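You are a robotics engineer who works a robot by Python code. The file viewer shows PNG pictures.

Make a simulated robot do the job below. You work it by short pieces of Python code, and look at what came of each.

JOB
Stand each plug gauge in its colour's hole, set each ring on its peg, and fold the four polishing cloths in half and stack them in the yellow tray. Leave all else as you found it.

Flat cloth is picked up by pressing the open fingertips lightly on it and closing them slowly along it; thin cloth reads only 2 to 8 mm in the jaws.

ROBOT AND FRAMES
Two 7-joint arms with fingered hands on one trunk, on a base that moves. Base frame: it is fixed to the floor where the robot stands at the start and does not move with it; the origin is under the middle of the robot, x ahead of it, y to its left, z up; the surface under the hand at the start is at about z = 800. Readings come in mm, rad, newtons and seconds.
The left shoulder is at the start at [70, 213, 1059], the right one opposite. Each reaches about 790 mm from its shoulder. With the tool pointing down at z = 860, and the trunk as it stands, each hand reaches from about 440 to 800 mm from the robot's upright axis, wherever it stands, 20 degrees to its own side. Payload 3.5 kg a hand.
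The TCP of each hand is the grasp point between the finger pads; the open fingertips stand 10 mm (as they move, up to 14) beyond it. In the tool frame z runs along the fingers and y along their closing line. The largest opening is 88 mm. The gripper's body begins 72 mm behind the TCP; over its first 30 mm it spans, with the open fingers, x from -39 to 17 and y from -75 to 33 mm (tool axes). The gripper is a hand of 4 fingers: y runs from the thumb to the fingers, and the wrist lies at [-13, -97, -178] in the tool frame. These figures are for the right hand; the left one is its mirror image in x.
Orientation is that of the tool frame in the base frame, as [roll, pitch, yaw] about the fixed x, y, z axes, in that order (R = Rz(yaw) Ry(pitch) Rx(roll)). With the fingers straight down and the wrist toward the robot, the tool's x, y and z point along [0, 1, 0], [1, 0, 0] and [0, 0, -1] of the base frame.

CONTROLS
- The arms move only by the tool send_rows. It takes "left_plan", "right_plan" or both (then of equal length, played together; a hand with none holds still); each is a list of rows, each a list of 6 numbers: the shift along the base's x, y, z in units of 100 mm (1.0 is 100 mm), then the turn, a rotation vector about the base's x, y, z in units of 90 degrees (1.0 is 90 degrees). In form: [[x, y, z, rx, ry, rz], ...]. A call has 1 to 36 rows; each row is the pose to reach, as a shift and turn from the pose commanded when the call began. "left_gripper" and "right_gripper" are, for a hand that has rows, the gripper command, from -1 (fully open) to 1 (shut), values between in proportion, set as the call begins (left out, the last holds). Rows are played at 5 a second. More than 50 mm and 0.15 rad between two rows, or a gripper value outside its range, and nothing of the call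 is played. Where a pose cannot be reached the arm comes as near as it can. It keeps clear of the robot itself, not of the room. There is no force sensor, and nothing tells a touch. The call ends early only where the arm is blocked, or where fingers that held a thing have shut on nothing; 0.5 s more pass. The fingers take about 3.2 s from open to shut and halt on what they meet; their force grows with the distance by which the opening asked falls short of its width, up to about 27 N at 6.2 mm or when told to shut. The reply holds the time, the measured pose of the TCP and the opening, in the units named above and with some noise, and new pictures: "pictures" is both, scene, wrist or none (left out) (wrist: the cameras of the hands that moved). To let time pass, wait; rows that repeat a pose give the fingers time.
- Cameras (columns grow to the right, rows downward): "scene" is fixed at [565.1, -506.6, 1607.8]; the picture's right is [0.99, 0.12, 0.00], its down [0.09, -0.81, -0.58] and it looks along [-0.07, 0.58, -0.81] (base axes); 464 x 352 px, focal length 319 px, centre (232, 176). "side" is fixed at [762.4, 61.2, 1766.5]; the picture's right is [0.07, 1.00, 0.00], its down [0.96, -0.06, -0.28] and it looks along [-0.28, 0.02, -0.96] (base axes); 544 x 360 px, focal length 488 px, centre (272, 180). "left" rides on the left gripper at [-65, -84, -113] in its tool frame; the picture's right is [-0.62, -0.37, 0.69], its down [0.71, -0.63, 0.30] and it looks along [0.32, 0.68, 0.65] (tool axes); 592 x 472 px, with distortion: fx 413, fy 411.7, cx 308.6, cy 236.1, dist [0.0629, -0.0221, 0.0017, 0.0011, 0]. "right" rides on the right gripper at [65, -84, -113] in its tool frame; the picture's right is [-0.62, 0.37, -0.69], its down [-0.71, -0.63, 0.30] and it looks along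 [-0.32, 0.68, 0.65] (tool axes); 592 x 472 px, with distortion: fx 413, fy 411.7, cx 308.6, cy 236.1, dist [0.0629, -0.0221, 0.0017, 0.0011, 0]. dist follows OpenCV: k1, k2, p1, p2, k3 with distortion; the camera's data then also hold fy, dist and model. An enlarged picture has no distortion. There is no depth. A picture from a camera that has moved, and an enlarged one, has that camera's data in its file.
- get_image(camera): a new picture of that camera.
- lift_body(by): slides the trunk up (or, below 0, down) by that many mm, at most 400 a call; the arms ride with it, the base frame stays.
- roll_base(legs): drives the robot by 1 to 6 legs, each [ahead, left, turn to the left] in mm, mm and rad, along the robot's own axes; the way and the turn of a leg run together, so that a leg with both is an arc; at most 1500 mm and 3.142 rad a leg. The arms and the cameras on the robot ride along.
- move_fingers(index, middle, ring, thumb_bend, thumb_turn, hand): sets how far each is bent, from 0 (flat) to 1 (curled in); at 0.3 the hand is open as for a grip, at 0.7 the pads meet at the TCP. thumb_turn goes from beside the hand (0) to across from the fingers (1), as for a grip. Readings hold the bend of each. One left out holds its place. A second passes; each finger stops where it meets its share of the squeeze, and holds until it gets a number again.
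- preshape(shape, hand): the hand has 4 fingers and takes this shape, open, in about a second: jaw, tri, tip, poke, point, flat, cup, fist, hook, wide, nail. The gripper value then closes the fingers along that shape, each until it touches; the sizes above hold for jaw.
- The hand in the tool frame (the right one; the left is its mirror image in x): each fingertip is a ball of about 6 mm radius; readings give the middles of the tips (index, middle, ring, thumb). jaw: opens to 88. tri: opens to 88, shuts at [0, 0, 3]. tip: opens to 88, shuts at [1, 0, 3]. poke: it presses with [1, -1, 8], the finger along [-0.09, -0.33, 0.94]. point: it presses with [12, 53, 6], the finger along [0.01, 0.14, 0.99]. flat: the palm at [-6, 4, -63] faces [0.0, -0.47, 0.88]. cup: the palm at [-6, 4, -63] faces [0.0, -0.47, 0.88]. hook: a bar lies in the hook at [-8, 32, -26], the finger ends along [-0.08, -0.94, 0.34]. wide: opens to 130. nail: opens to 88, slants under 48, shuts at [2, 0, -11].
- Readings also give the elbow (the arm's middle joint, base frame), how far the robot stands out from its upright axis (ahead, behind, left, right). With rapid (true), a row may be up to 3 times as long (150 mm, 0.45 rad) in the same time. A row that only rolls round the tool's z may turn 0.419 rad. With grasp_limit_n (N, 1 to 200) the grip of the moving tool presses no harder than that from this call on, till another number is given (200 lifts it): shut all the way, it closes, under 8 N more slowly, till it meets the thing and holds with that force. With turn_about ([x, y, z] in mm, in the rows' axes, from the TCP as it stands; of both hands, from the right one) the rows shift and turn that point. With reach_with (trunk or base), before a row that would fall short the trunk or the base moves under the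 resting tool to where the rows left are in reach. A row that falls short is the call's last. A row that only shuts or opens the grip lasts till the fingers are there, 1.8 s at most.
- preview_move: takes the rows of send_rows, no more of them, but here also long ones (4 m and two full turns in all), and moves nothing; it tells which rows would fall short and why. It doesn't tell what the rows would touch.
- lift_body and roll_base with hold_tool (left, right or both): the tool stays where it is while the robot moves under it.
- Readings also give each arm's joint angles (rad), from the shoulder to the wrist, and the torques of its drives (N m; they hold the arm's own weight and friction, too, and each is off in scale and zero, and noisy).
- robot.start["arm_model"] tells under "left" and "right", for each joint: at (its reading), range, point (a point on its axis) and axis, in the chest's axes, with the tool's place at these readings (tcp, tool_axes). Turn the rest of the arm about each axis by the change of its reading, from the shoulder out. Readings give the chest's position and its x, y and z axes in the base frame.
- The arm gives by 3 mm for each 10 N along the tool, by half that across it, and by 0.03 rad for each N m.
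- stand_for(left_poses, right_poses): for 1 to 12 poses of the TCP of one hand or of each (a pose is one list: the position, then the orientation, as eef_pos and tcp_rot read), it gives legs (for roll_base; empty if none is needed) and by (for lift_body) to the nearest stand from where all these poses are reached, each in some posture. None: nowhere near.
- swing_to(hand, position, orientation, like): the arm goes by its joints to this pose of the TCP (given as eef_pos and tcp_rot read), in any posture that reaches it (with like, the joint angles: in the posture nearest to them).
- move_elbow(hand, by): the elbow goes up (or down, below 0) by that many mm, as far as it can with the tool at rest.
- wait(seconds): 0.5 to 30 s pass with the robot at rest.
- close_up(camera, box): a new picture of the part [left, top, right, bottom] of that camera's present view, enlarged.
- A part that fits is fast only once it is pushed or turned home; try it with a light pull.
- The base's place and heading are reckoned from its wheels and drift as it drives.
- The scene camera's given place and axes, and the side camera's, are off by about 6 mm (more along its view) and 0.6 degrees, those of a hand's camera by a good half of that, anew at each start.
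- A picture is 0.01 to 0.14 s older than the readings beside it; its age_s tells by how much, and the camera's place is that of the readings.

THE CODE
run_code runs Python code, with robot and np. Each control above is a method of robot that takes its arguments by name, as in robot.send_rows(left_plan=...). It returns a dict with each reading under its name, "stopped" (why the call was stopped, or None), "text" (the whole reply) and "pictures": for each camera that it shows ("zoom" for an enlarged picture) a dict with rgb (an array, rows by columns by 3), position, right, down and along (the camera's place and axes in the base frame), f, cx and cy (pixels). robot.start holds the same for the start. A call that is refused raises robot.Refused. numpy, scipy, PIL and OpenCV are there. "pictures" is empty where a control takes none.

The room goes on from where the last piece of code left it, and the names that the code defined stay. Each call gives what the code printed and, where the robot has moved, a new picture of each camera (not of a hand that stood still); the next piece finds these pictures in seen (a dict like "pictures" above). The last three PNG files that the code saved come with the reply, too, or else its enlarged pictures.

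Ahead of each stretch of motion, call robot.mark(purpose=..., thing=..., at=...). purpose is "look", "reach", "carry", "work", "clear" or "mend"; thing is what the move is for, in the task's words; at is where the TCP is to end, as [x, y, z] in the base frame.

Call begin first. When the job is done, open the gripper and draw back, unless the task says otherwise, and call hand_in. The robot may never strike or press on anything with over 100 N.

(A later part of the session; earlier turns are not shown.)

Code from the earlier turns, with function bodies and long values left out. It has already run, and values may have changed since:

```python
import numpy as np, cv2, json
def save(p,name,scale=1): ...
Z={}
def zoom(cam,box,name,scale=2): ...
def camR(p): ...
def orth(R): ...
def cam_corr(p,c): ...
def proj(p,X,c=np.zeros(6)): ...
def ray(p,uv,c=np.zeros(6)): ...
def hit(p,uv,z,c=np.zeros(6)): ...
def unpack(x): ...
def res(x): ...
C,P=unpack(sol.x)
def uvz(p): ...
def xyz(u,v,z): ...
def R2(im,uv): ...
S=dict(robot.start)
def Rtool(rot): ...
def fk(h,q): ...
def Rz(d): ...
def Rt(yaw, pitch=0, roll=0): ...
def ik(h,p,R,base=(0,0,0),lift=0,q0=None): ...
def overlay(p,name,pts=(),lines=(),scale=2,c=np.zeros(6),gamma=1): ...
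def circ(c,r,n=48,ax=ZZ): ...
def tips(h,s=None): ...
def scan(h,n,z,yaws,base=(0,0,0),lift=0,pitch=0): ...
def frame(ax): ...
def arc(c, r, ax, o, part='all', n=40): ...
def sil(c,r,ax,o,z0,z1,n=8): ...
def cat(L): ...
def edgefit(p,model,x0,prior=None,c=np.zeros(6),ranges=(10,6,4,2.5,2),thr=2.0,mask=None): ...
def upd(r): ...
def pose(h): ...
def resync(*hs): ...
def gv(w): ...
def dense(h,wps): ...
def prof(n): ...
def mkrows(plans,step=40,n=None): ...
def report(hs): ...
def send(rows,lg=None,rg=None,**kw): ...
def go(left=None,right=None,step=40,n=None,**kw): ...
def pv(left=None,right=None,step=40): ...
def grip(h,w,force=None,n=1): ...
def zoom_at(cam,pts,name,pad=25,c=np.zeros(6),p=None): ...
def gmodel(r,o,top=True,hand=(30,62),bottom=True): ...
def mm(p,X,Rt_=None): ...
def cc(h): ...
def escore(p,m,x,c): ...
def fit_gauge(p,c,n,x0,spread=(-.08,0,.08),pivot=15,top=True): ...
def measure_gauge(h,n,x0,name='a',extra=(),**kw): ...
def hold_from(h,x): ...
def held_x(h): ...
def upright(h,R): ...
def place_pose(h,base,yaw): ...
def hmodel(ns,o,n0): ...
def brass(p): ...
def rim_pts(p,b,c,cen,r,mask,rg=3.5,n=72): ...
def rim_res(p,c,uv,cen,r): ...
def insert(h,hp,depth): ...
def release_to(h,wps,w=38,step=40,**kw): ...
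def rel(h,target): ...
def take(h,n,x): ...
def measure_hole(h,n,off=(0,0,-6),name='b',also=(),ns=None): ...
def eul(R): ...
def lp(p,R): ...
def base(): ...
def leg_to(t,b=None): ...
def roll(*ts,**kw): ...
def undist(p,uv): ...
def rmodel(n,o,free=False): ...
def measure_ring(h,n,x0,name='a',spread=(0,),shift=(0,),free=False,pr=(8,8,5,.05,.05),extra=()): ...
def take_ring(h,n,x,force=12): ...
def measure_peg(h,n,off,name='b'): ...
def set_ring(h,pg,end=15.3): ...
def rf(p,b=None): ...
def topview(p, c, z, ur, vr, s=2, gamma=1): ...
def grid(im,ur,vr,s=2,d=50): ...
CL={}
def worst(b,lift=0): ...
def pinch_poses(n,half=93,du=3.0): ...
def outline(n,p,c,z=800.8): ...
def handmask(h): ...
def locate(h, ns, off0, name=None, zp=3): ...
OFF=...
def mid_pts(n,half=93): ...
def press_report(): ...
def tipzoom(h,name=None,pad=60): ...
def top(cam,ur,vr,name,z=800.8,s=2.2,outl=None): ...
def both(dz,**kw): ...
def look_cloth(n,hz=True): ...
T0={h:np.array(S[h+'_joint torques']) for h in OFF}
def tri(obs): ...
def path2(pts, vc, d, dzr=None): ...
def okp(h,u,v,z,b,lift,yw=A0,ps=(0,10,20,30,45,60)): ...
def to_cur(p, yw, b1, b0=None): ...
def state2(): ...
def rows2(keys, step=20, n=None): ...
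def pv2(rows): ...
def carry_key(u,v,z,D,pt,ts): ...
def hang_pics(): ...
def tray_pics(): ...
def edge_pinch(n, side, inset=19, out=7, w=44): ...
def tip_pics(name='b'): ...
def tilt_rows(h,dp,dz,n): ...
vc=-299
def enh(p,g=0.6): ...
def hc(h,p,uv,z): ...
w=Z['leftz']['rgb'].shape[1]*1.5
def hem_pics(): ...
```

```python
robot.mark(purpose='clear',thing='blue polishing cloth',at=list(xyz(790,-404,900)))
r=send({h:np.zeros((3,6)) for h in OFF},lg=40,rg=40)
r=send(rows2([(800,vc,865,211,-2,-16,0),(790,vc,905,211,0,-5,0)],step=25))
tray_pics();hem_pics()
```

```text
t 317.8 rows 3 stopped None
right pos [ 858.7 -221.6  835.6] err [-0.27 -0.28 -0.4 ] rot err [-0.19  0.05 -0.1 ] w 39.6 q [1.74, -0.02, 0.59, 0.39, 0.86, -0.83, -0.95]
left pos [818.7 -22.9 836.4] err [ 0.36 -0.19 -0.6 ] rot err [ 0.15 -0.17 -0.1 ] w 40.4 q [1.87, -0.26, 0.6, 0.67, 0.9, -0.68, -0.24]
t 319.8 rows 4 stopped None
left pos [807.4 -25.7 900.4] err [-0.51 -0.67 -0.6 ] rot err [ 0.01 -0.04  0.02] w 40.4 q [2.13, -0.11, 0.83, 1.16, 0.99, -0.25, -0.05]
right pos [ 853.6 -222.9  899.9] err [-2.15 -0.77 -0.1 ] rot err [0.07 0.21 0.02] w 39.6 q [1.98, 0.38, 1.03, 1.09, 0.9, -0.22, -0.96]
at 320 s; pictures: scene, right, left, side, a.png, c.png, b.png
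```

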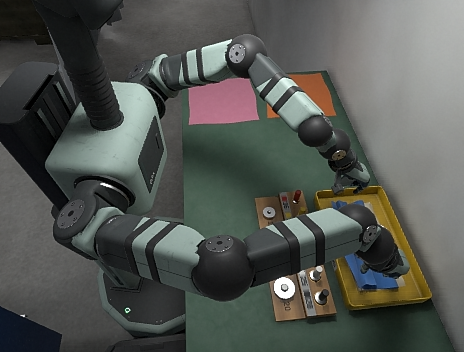

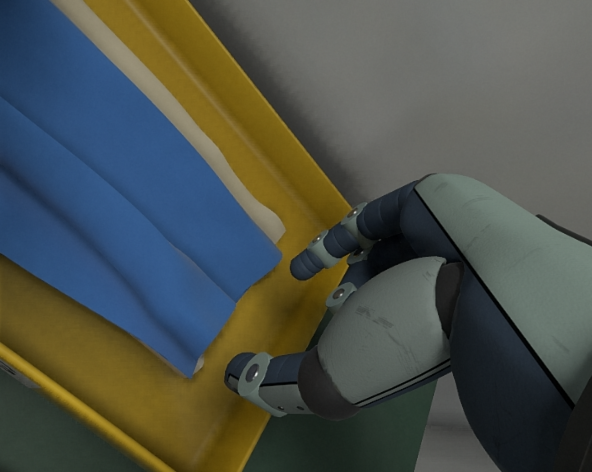

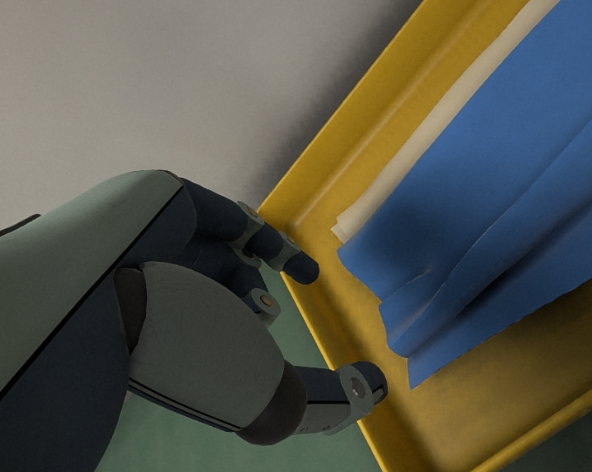

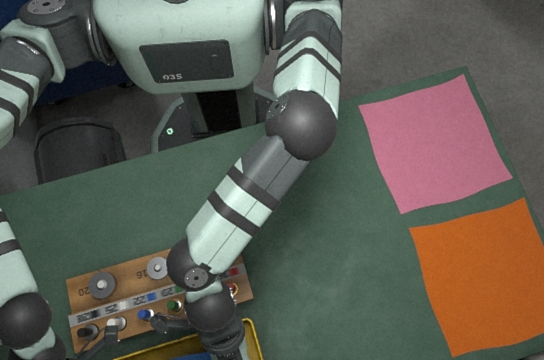

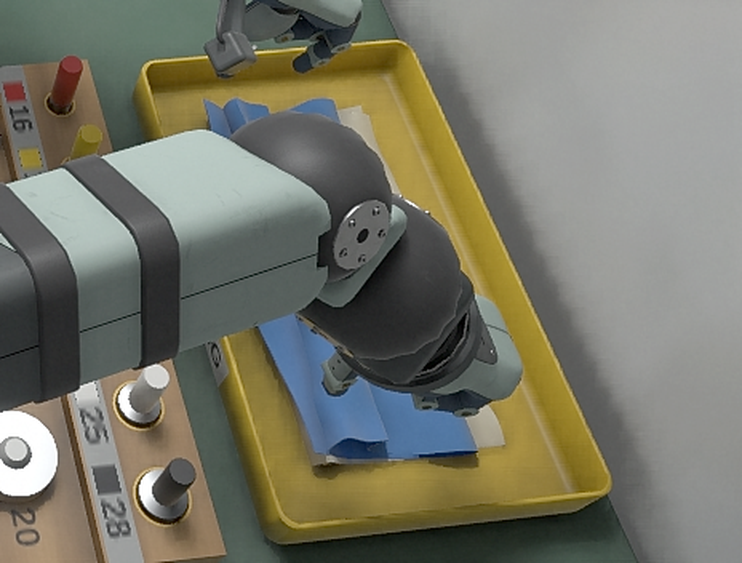

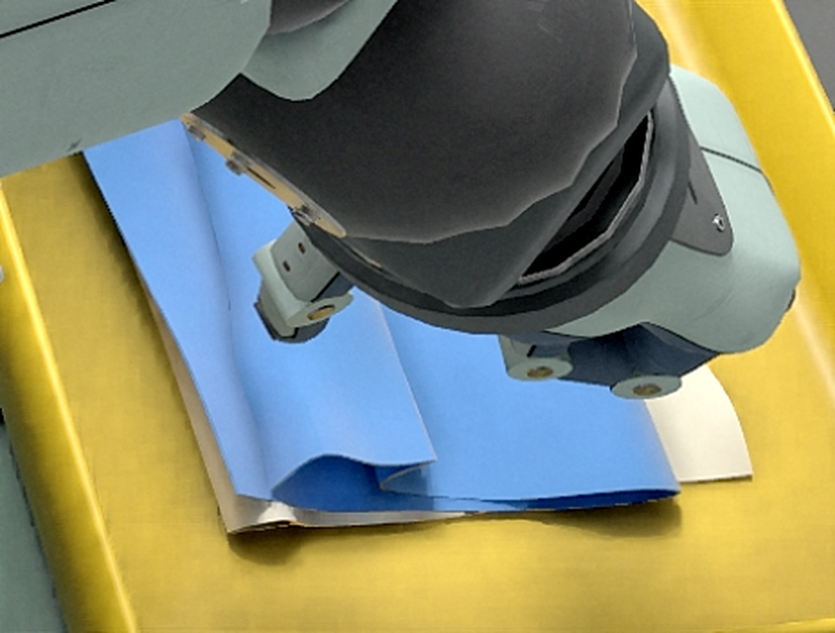

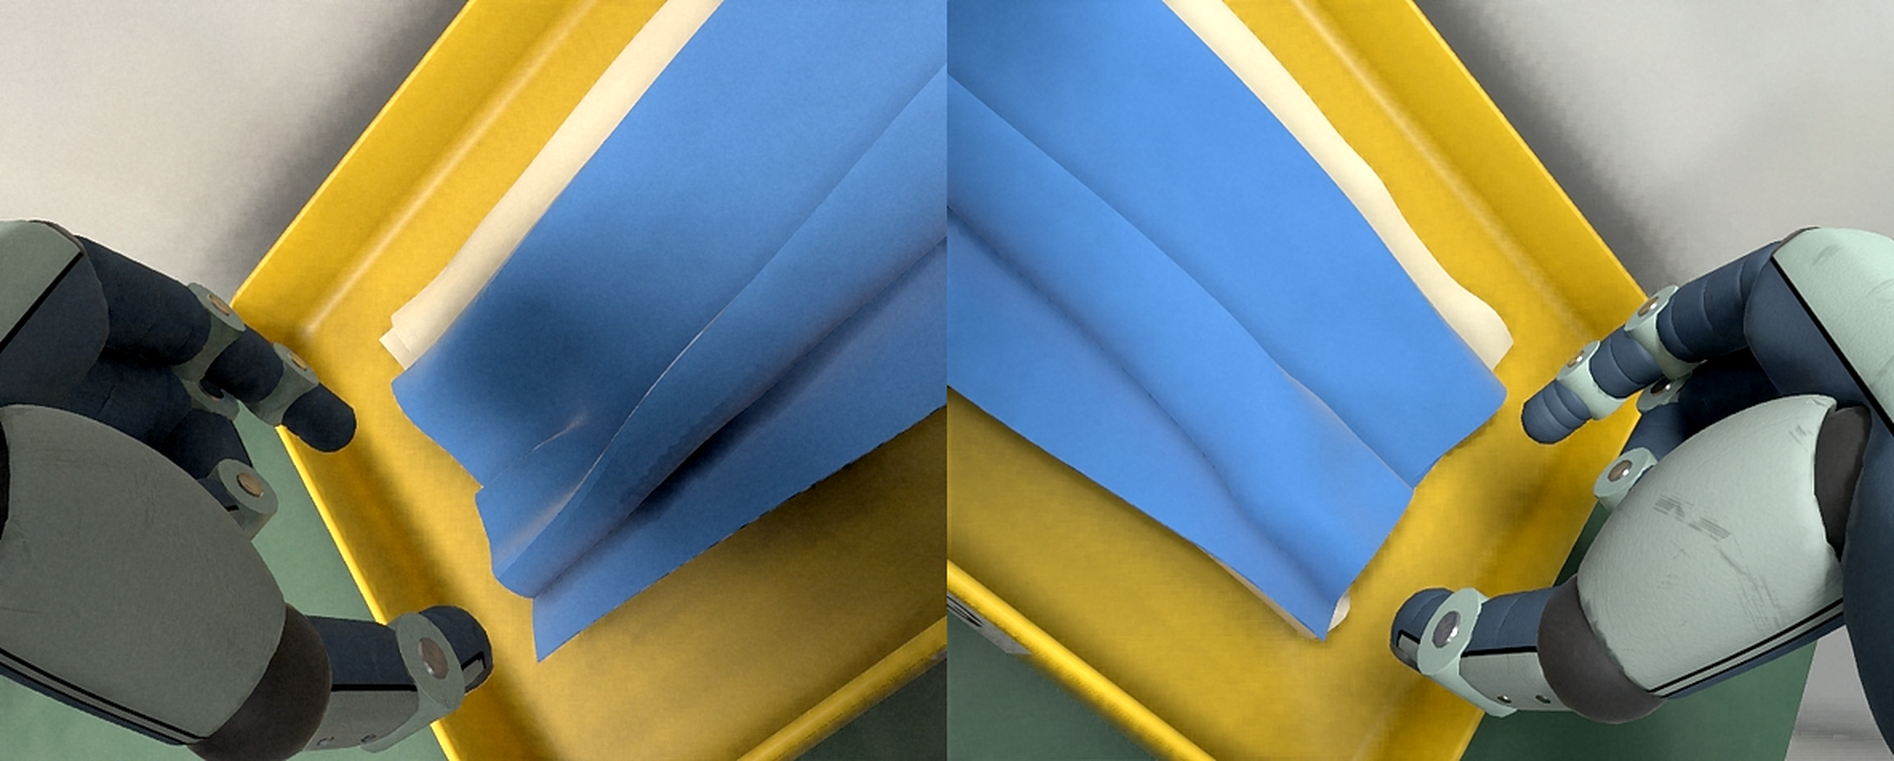

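```python
w=Z['leftz']['rgb'].shape[1]*1.6
def triR(a,b):
    p=dict(Z['rightz']);p['position']=np.array(p['position'])-OFF['right']
    X,e=tri([(Z['c'],np.array(a)/1.8,C['scene']),(p,(np.array(b)-[w,0])/1.6,cc('right'))]);return uvz(X),e
for nm,a,b in [('fold tip',(680,490),(1506,398)),('Z crest',(437,460),(1414,490)),('low corner',(240,493),(1326,640)),('cream far corner',(752,477),(1512,345)),('top layer at 830',(490,496),(1440,461))]: print(nm,*triR(a,b))
for uv in [(392,383),(480,488),(495,575),(535,598),(538,661),(380,340)]: print('L',uv,hc('left',Z['leftz'],np.array(uv)/1.6,815))
for uv in [(945,65),(700,335),(600,460)]: print('L crest',uv,hc('left',Z['leftz'],np.array(uv)/1.6,826))
for uv in [(950,75),(1200,290),(1330,410)]: print('R crest',uv,hc('right',Z['rightz'],(np.array(uv)-[w,0])/1.6,824))
```

```text
fold tip [ 868.96 -427.42  816.22] [0.8, 0.8]
Z crest [ 816.08 -417.02  823.5 ] [1.0, 1.0]
low corner [ 769.36 -420.31  825.44] [0.9, 0.9]
cream far corner [ 894.46 -422.77  803.86] [0.3, 0.3]
top layer at 830 [ 832.5  -422.49  812.44] [3.0, 3.0]
L (392, 383) [ 871.87 -177.65  815.  ]
L (480, 488) [ 823.94 -181.34  815.  ]
L (495, 575) [ 802.34 -170.23  815.  ]
L (535, 598) [ 790.55 -176.04  815.  ]
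L (538, 661) [ 778.13 -166.86  815.  ]
L (380, 340) [ 887.44 -182.89  815.  ]
L crest (945, 65) [ 813.03 -325.77  826.  ]
L crest (700, 335) [ 806.9 -252.5  826. ]
L crest (600, 460) [ 801.22 -215.24  826.  ]
R crest (950, 75) [ 810.08 -270.05  824.  ]
R crest (1200, 290) [ 815.03 -338.73  824.  ]
R crest (1330, 410) [ 816.43 -383.78  824.  ]
at 320 s; pictures: none, as the robot has not moved
```

```python
print('cream corner by left cam',hc('left',Z['leftz'],np.array((380,340))/1.6,804),' tray corner',hc('left',Z['leftz'],np.array((231,303))/1.6,839))
robot.mark(purpose='mend',thing='blue polishing cloth',at=list(xyz(877,-385,826)))
rows=rows2([(835,vc,872,180,0,6,0),(846,vc,842,172,0,10,0),(847,vc,826,172,0,10,0)],step=16);pv2(rows)
r=send(rows,lg=16,rg=16)
for h in OFF: T0[h]=np.array(S[h+'_joint torques'])
hem_pics()
```

```text
cream corner by left cam [ 896.49 -178.8   804.  ]  tray corner [ 929.73 -154.5   839.  ]
9 ['every row is in reach', 'left fingertips at the last pose, as now bent (base frame): [[893.0, -26.0, 823.0], [857.0, -26.0, 859.0], [850.0, -15.0, 866.0], [842.0, -38.0, 815.0]]', 'right fingertips at the last pose, as now bent (base frame): [[933.0, -185.0, 821.0], [899.0, -200.0, 858.0], [898.0, -214.0, 866.0], [882.0, -196.0, 813.0]]']
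t 322.8 rows 9 stopped None
left pos [867.6 -33.  821.8] err [-0.22 -1.66 -0.2 ] rot err [-0.14  0.08  0.02] w 16.2 q [1.88, -0.24, 0.67, 0.98, 0.84, 0.06, 0.02]
right pos [ 906.8 -190.7  820.3] err [-0.17 -0.29 -0.7 ] rot err [0.11 0.02 0.08] w 16.8 q [1.76, 0.36, 1.01, 1.08, 0.51, 0.09, -0.94]
at 323 s; pictures: scene, right, left, side, c.png, b.png
```

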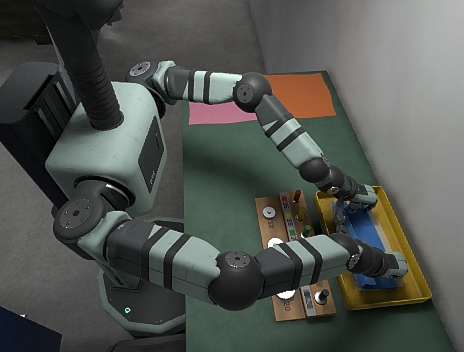

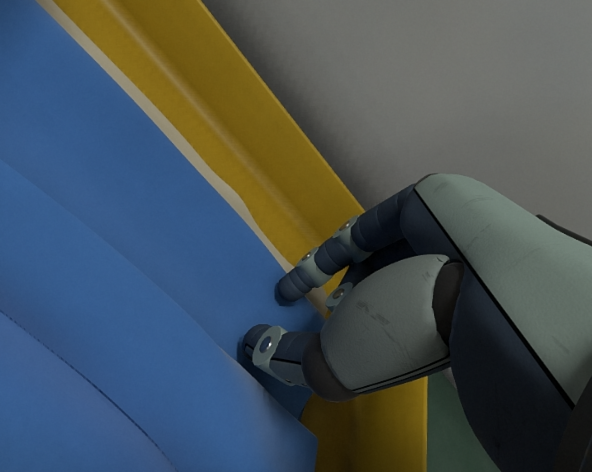

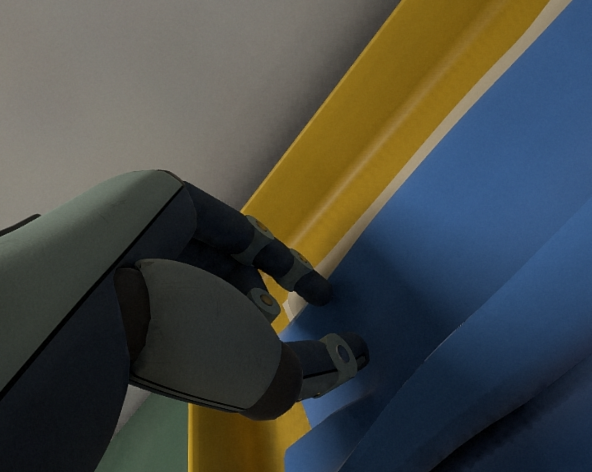

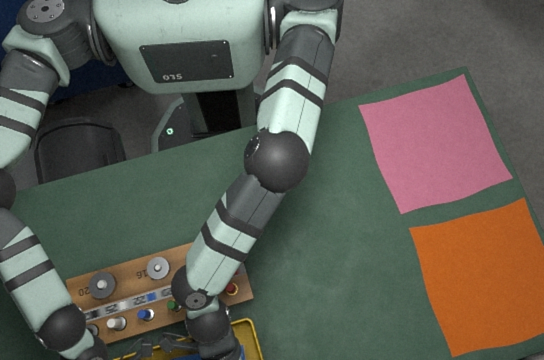

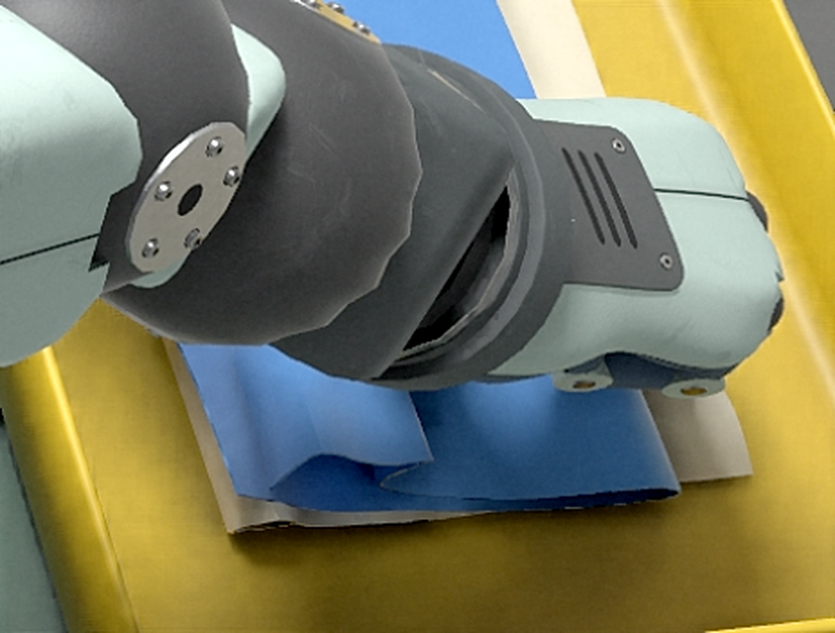

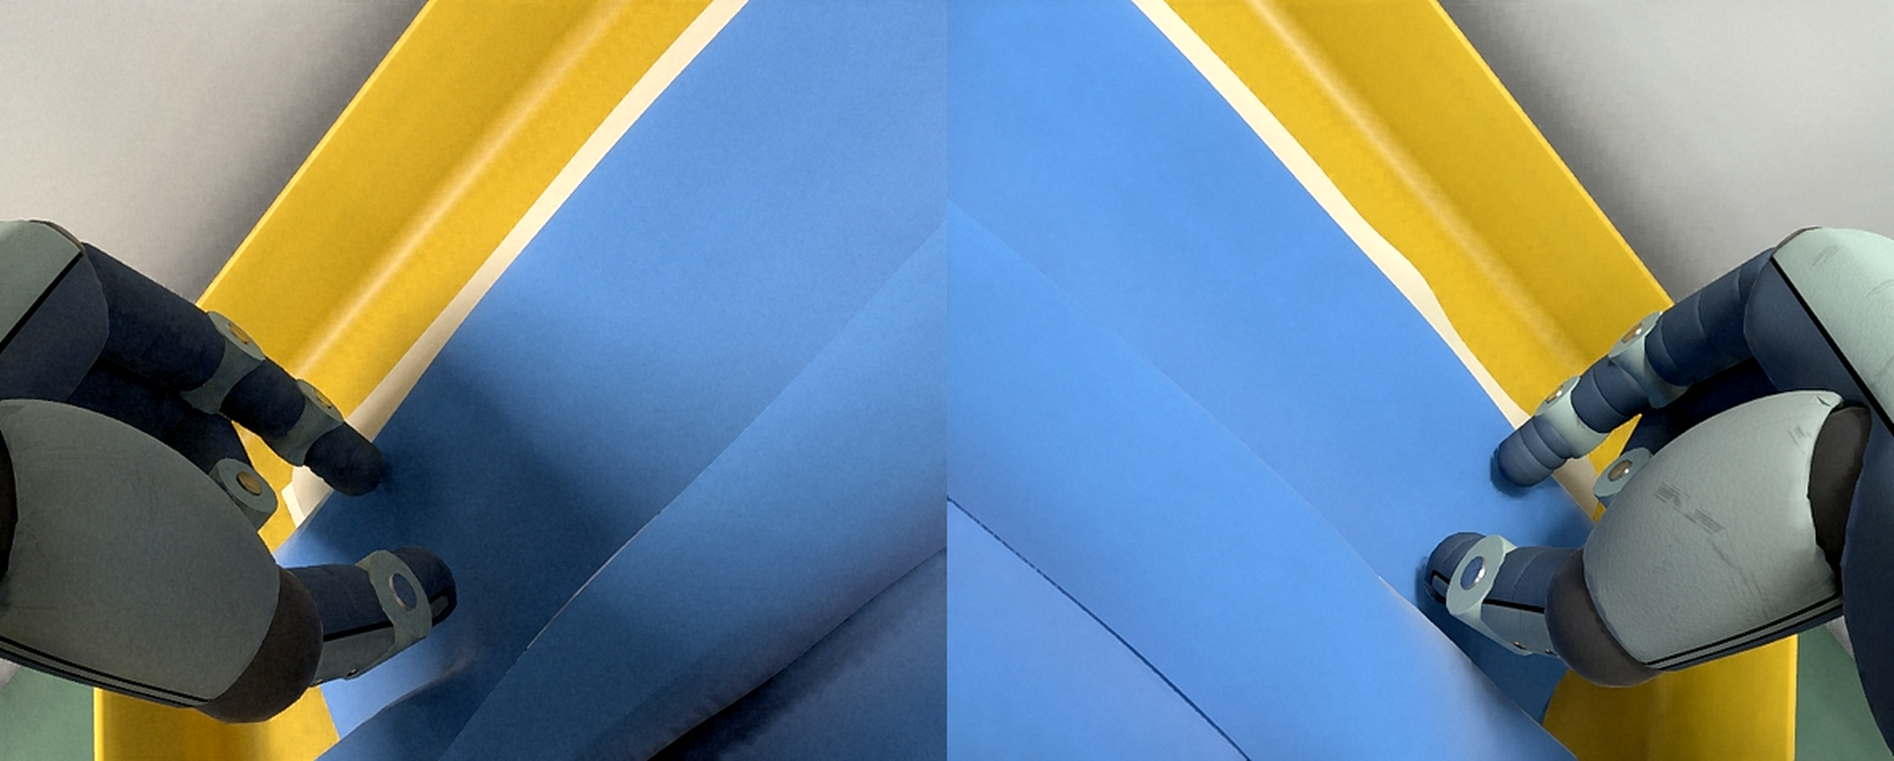

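```python
r=send(rows2([(859,vc,825.5,172,0,10,0)],n=4))
press_report()
hem_pics()
```

```text
t 324.1 rows 4 stopped None
left pos [879.6 -29.9 821.1] err [ 0.08 -1.24 -0.4 ] rot err [-0.14  0.08  0.02] w 16.2 q [1.85, -0.25, 0.64, 0.9, 0.82, 0.03, -0.02]
right pos [ 918.9 -187.8  820.2] err [ 0.23 -0.06 -0.3 ] rot err [ 0.11  0.02 -0.03] w 16.8 q [1.74, 0.32, 1.0, 0.98, 0.51, 0.04, -0.96]
right rise [ 0.09  0.23 -0.1 ] dtorque [-0.05  0.44 -0.45 -0.05 -0.11  0.   -0.02] [[-0.5, 12.7, 2.6], [-6.9, -3.4, -39.5], [-21.0, -6.9, -46.2], [0.3, -15.3, 2.1]]
left rise [-0.36 -0.26 -0.4 ] dtorque [-0.6  -0.85 -0.27 -0.54  0.06 -0.09  0.01] [[0.4, 14.3, 3.3], [7.8, -3.0, -40.5], [20.5, -6.0, -46.7], [0.0, -14.2, 2.7]]
at 324 s; pictures: scene, right, left, side, c.png, b.png
```

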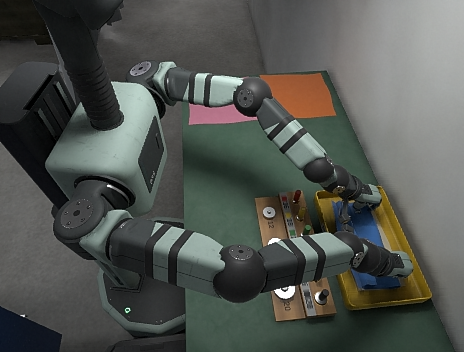

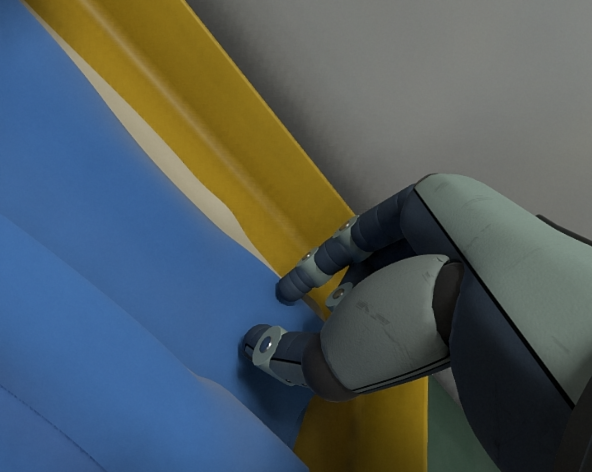

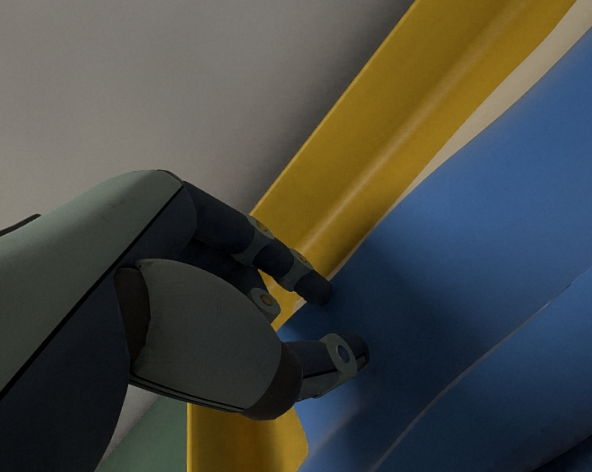

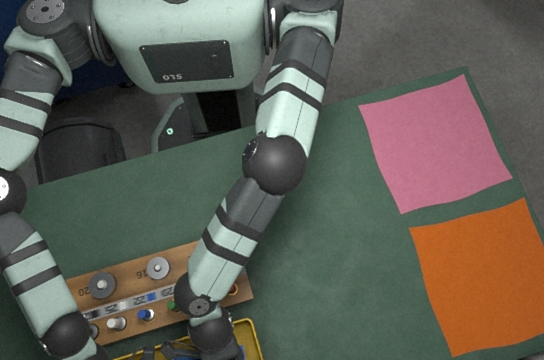

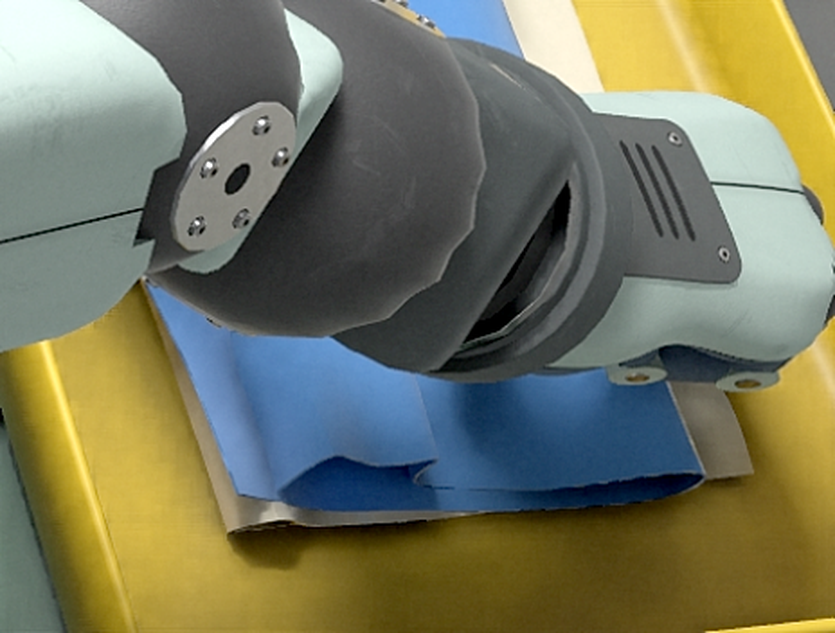

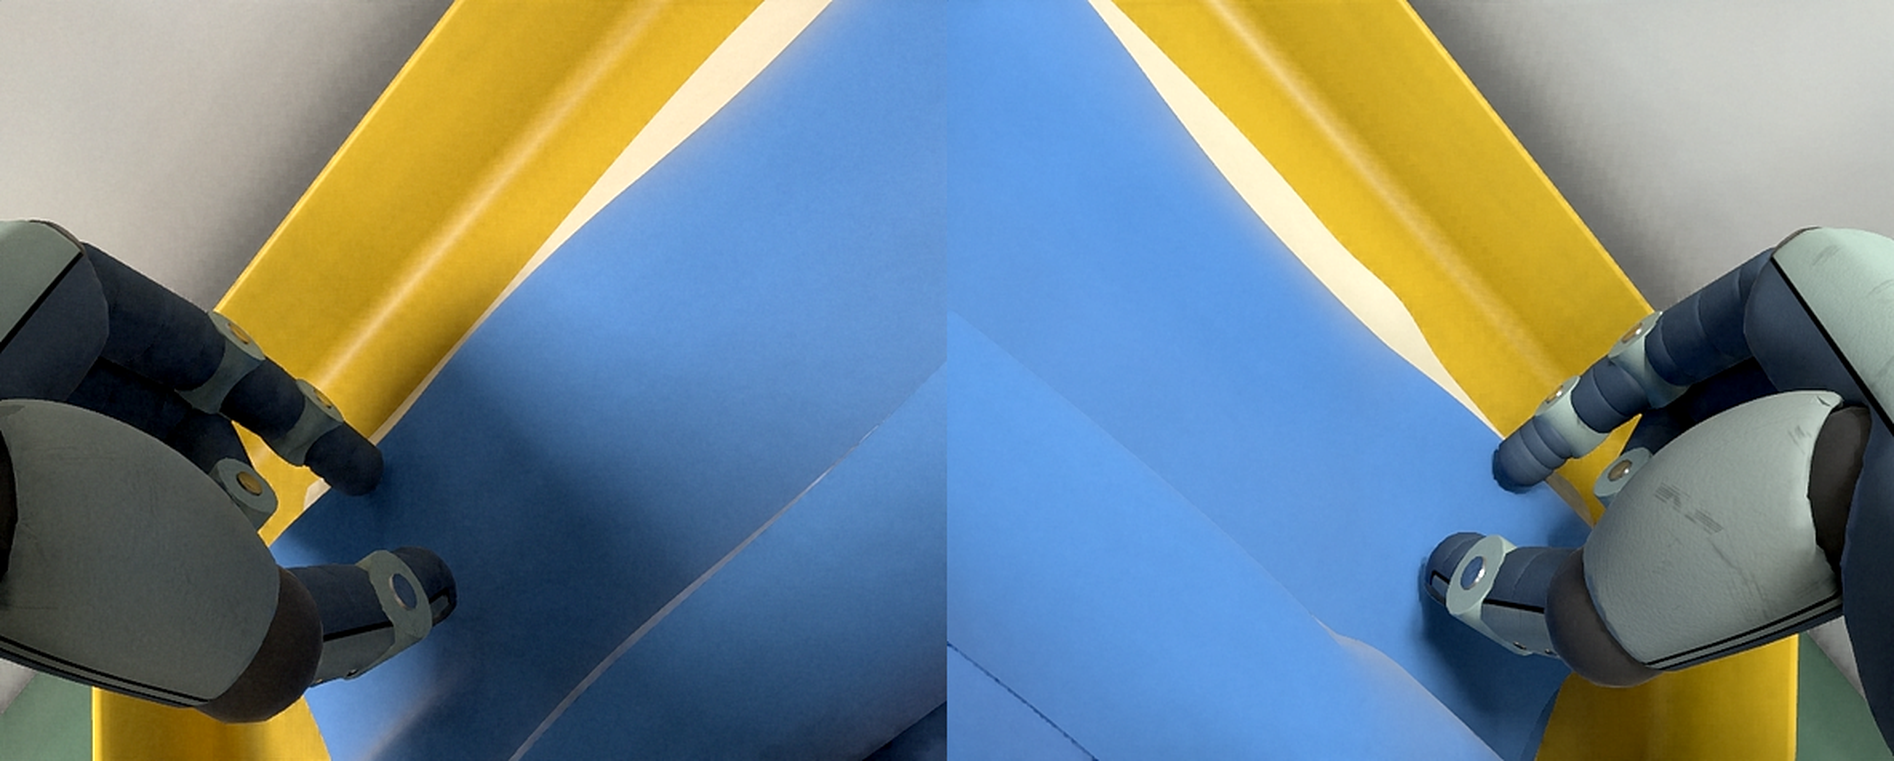

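```python
r=send(rows2([(872,vc,825.5,172,0,11,0)],n=4))
hem_pics()
p=zoom_at('scene',[xyz(u,v,815) for u in(750,900) for v in(-160,-300)],'d',2,c=C['scene']);save(enh(p),'d.png',1.5)
```

```text
t 325.2 rows 4 stopped None
left pos [892.5 -26.8 820.3] err [ 0.31 -1.04 -1.2 ] rot err [-0.13  0.05  0.08] w 16.2 q [1.82, -0.27, 0.61, 0.81, 0.8, 0.0, -0.04]
right pos [ 931.4 -184.7  819.6] err [ 0.06  0.14 -0.9 ] rot err [0.04 0.33 0.02] w 16.8 q [1.71, 0.27, 1.0, 0.88, 0.48, -0.0, -0.97]
at 325 s; pictures: scene, right, left, side, c.png, b.png, d.png
```

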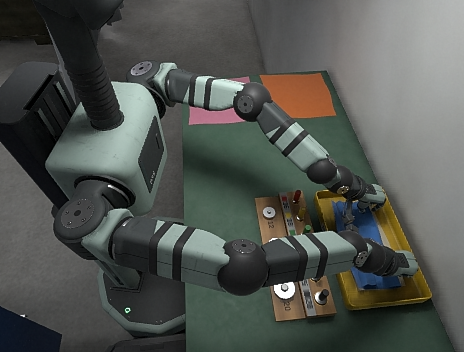

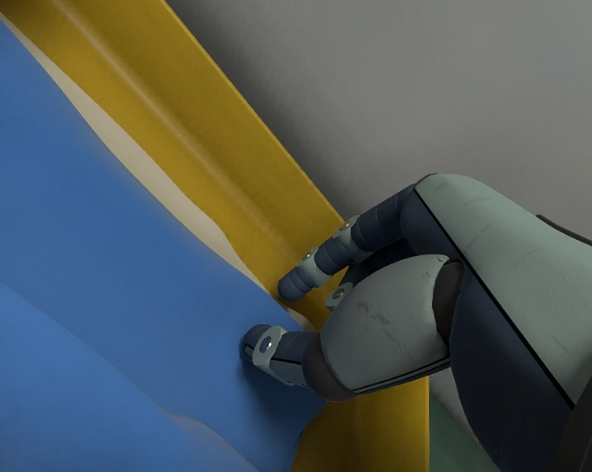

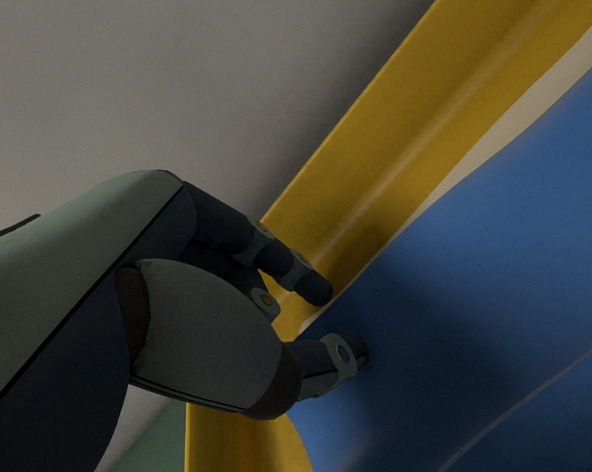

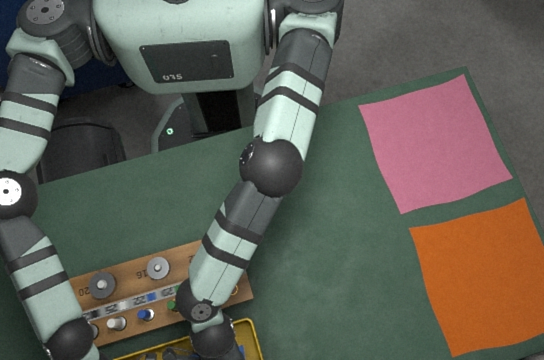

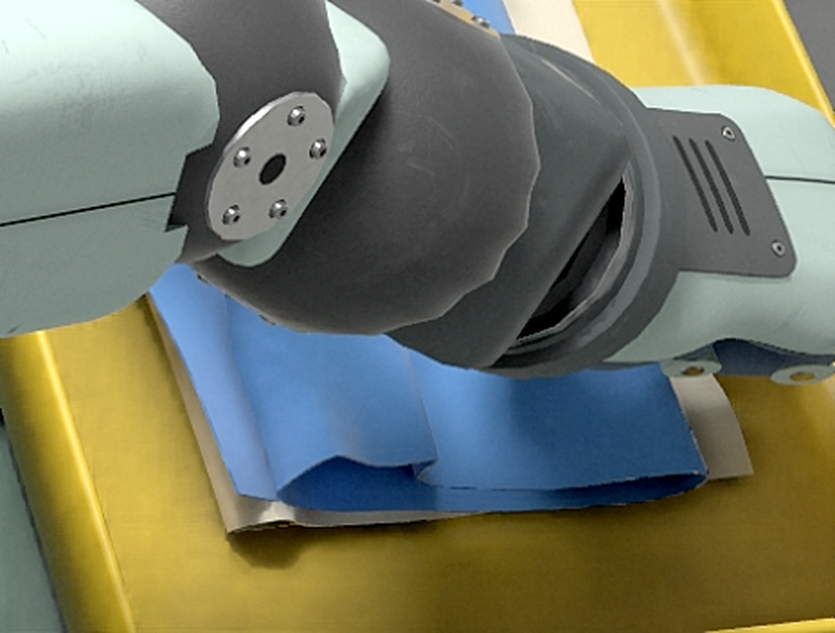

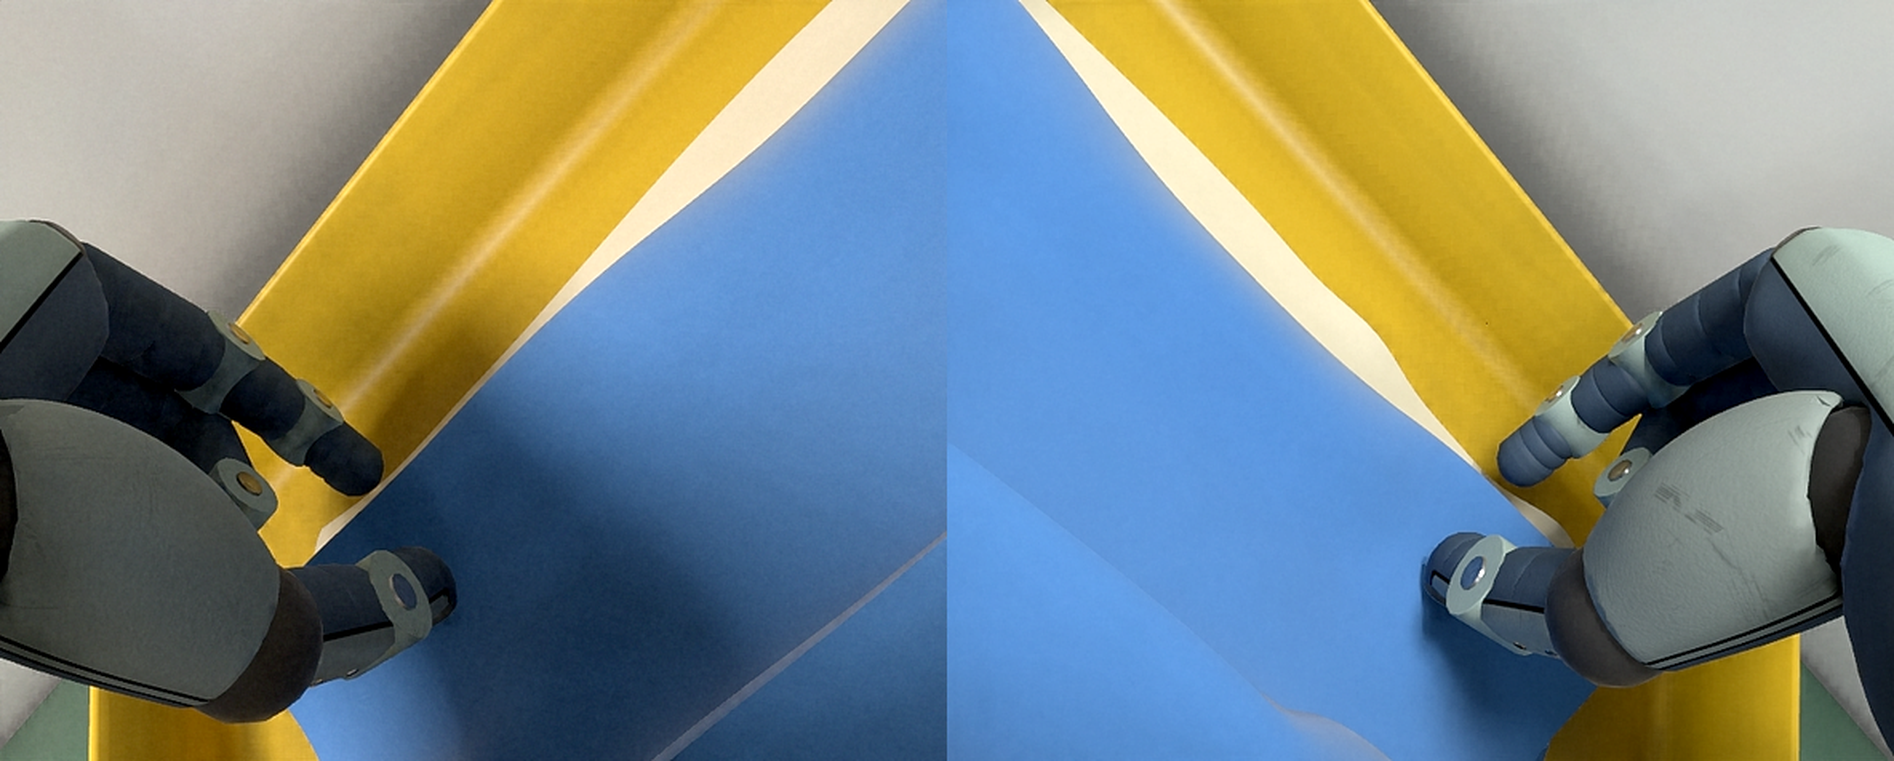

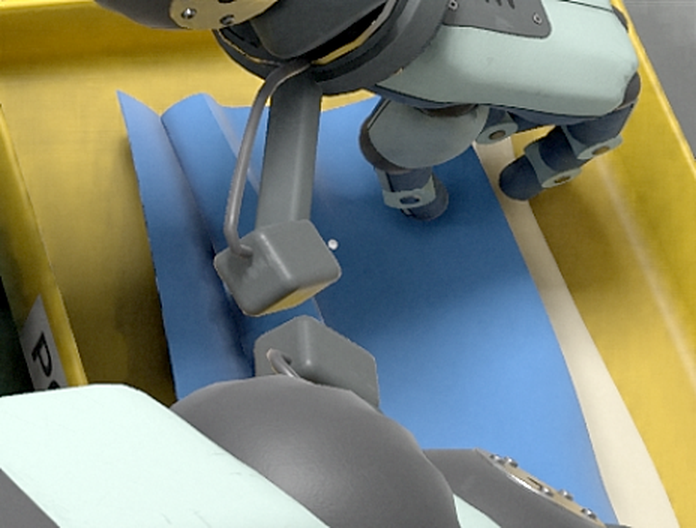

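```python
r=send(rows2([(872.5,vc,824,172,0,12,0),(884,vc,824,172,0,13,0)],n=5))
press_report()
hem_pics()
p=zoom_at('scene',[xyz(u,v,815) for u in(750,900) for v in(-160,-300)],'d',2,c=C['scene']);save(enh(p),'d.png',1.5)
```

```text
t 326.6 rows 5 stopped None
left pos [903.8 -24.  819.8] err [-0.09 -0.91 -0.2 ] rot err [ 0.15  0.11 -0.03] w 16.2 q [1.78, -0.29, 0.58, 0.74, 0.78, 0.0, -0.06]
right pos [ 943.6 -182.1  818.5] err [ 0.56  0.06 -0.5 ] rot err [ 0.02 -0.09  0.14] w 16.8 q [1.68, 0.24, 0.99, 0.82, 0.44, -0.0, -0.98]
right rise [ 0.42  0.35 -0.3 ] dtorque [ 0.55  0.91 -0.93 -0.28 -0.26  0.    0.01] [[-0.5, 12.7, 2.6], [-6.9, -3.4, -39.5], [-21.0, -6.9, -46.2], [0.3, -15.3, 2.1]]
left rise [-0.53  0.06 -0.2 ] dtorque [ 0.42 -1.18 -0.78 -0.32 -0.05  0.08  0.  ] [[0.4, 14.3, 3.3], [7.8, -3.0, -40.5], [20.5, -6.0, -46.7], [0.0, -14.2, 2.7]]
at 327 s; pictures: scene, right, left, side, c.png, b.png, d.png
```

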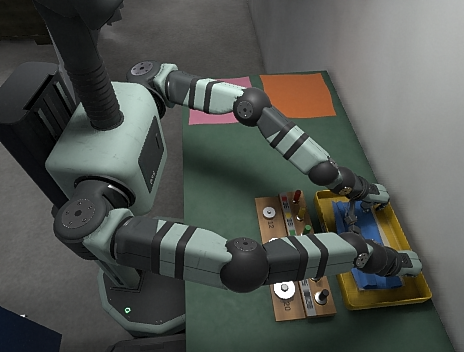

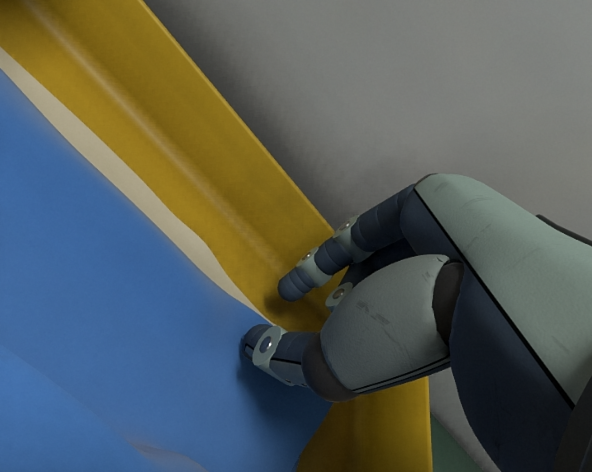

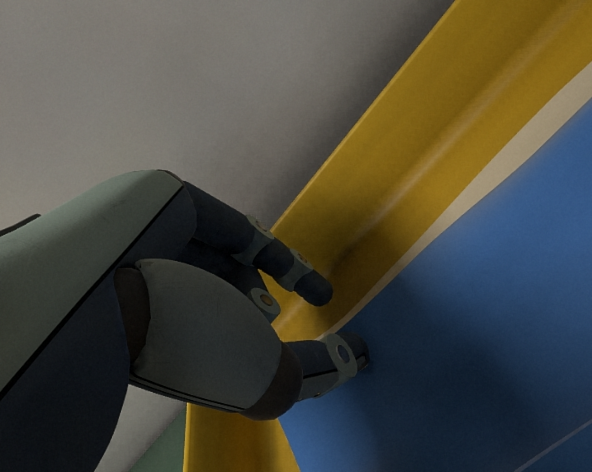

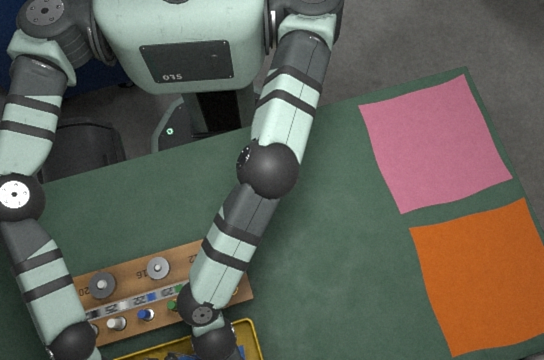

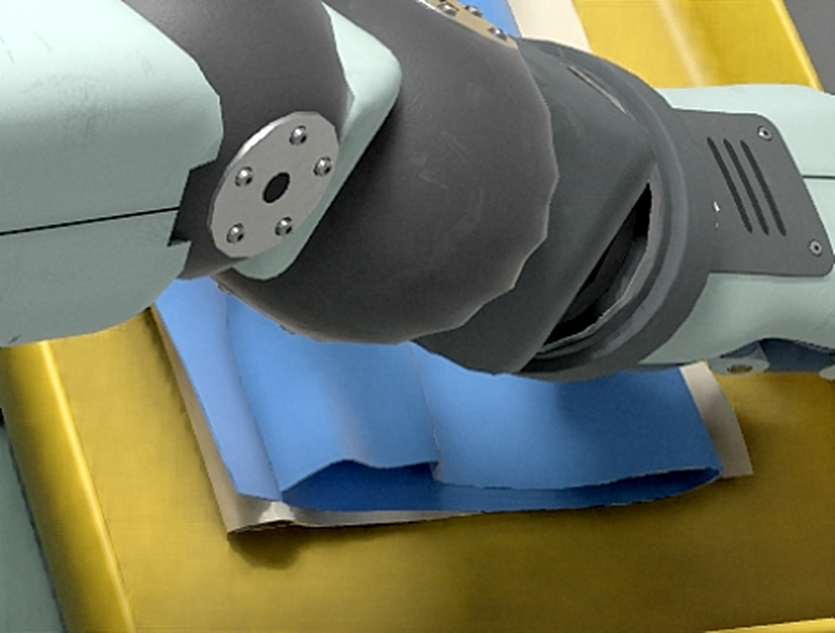

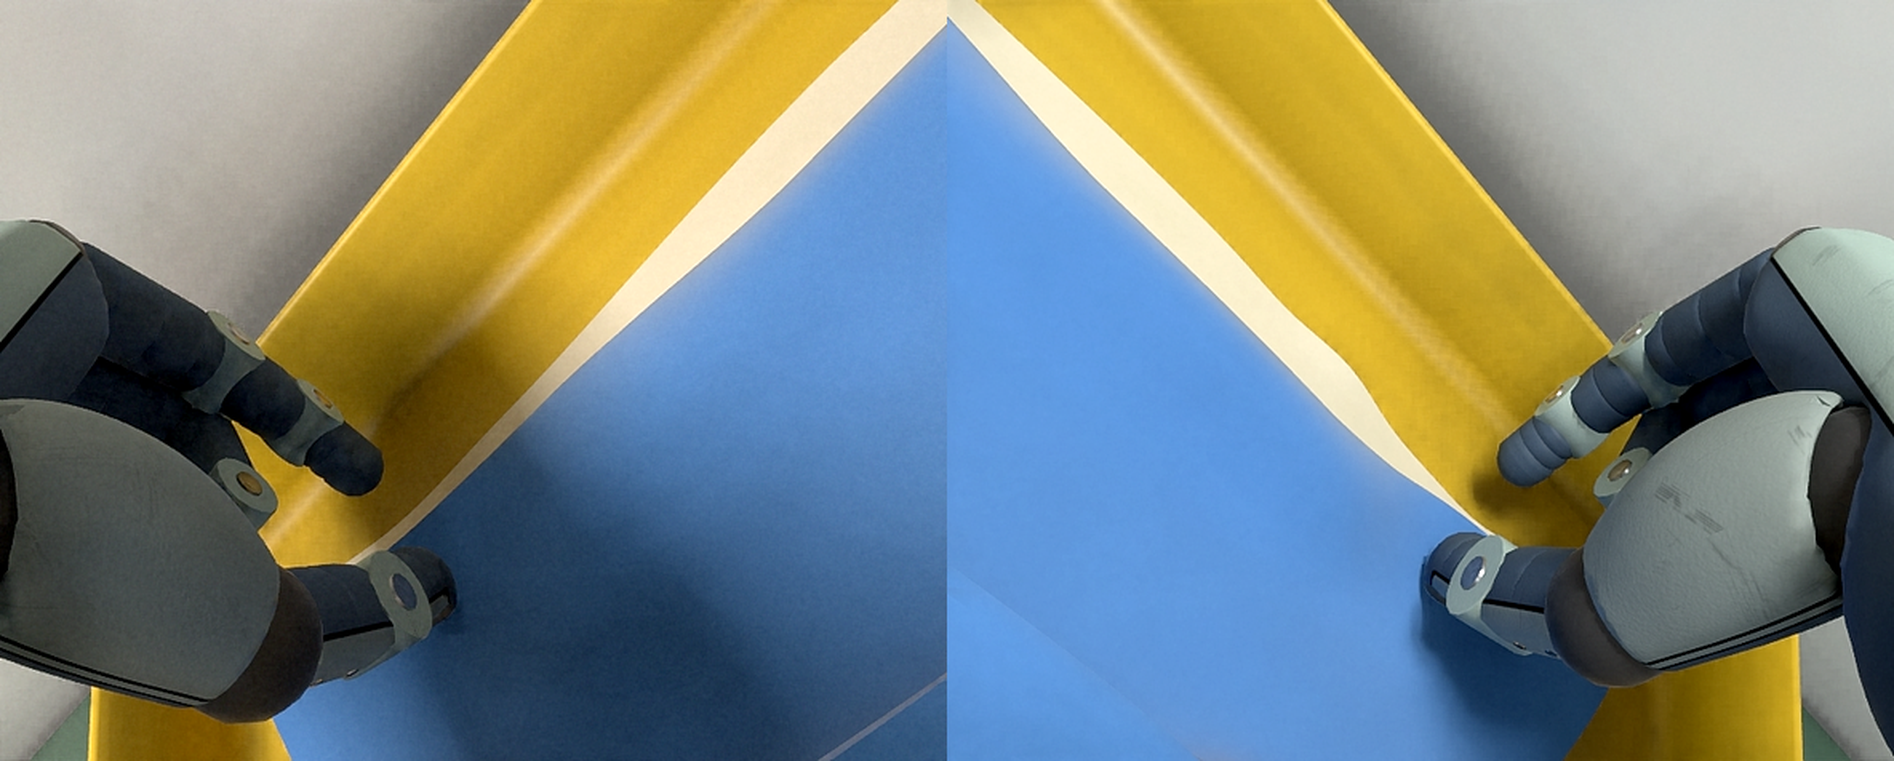

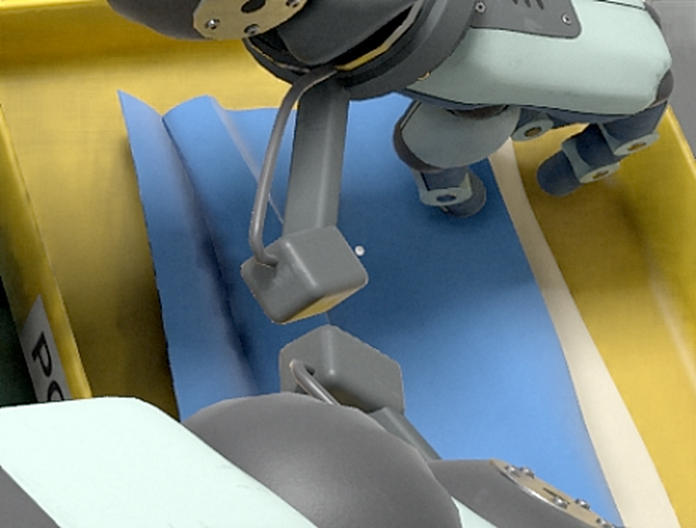

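```python
EP=edge_pinch('pink','f');print(CL['pink'],EP)
uL,vL=EP['left'][:2];uR,vR=EP['right'][:2];D=vL-vR;vm=(vL+vR)/2;um=(uL+uR)/2
b0=base();bu=uvz(np.r_[b0[:2],0]);print(bu,b0)
PS=np.r_[xyz(um-515,vm-132,0)[:2],b0[2]]
robot.mark(purpose='clear',thing='blue polishing cloth',at=list(xyz(745,-200,950)))
r0=rows2([(880,vc,850,176,0,12),(820,-270,935,200,0,8),(745,-100,950,D,0,4),(bu[0]+522,bu[1]+110,915,D,0,1),(bu[0]+515,bu[1]+132,860,D,0,0.3)],step=38);pv2(r0)
r=send(r0,lg=44,rg=44)
p=zoom_at('scene',[xyz(u,v,z) for u in(725,930) for v in(-145,-465) for z in(800,860)],'a',4,c=C['scene']);save((p['rgb']/255.)**0.7*255,'a.png',1.8)
top('side',(730,845),(-460,-140),'tv',z=820,s=3)
```

```text
{'nl': array([368.24, 446.26, 800.31]), 'nr': array([372.62, 198.1 , 800.47]), 'fl': array([619.03, 448.68, 800.46]), 'fr': array([624.07, 199.36, 800.36])} {'left': (np.float64(599.2734160773108), np.float64(429.6846391569852), np.float64(620.2734160773108), np.float64(2.4658705329356803)), 'right': (np.float64(602.2837591159329), np.float64(218.36400140749933), np.float64(623.2837591159329), np.float64(1.9935459708447403))}
[173.14 -95.19   0.  ] [190.   -54.2    0.52]
16 ['every row is in reach', 'left fingertips at the last pose, as now bent (base frame): [[648.0, 282.0, 853.0], [629.0, 285.0, 896.0], [623.0, 298.0, 903.0], [620.0, 276.0, 854.0]]', 'right fingertips at the last pose, as now bent (base frame): [[694.0, 85.0, 852.0], [680.0, 75.0, 894.0], [680.0, 60.0, 902.0], [667.0, 79.0, 852.0]]']
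t 331.0 rows 16 stopped None
left pos [634.2 279.3 856.1] err [ 0.48 -0.48  0.1 ] rot err [ 0.04 -0.19  0.02] w 43.2 q [2.64, 1.06, 0.4, 2.27, 0.92, 0.37, -0.39]
right pos [682.3  82.2 854.1] err [ 0.67 -0.17 -0.9 ] rot err [ 0.   -0.02  0.08] w 42.5 q [1.96, -0.21, 1.25, 1.47, 1.14, 0.23, -0.09]
at 331 s; pictures: scene, right, left, side, a.png, tv.png
```

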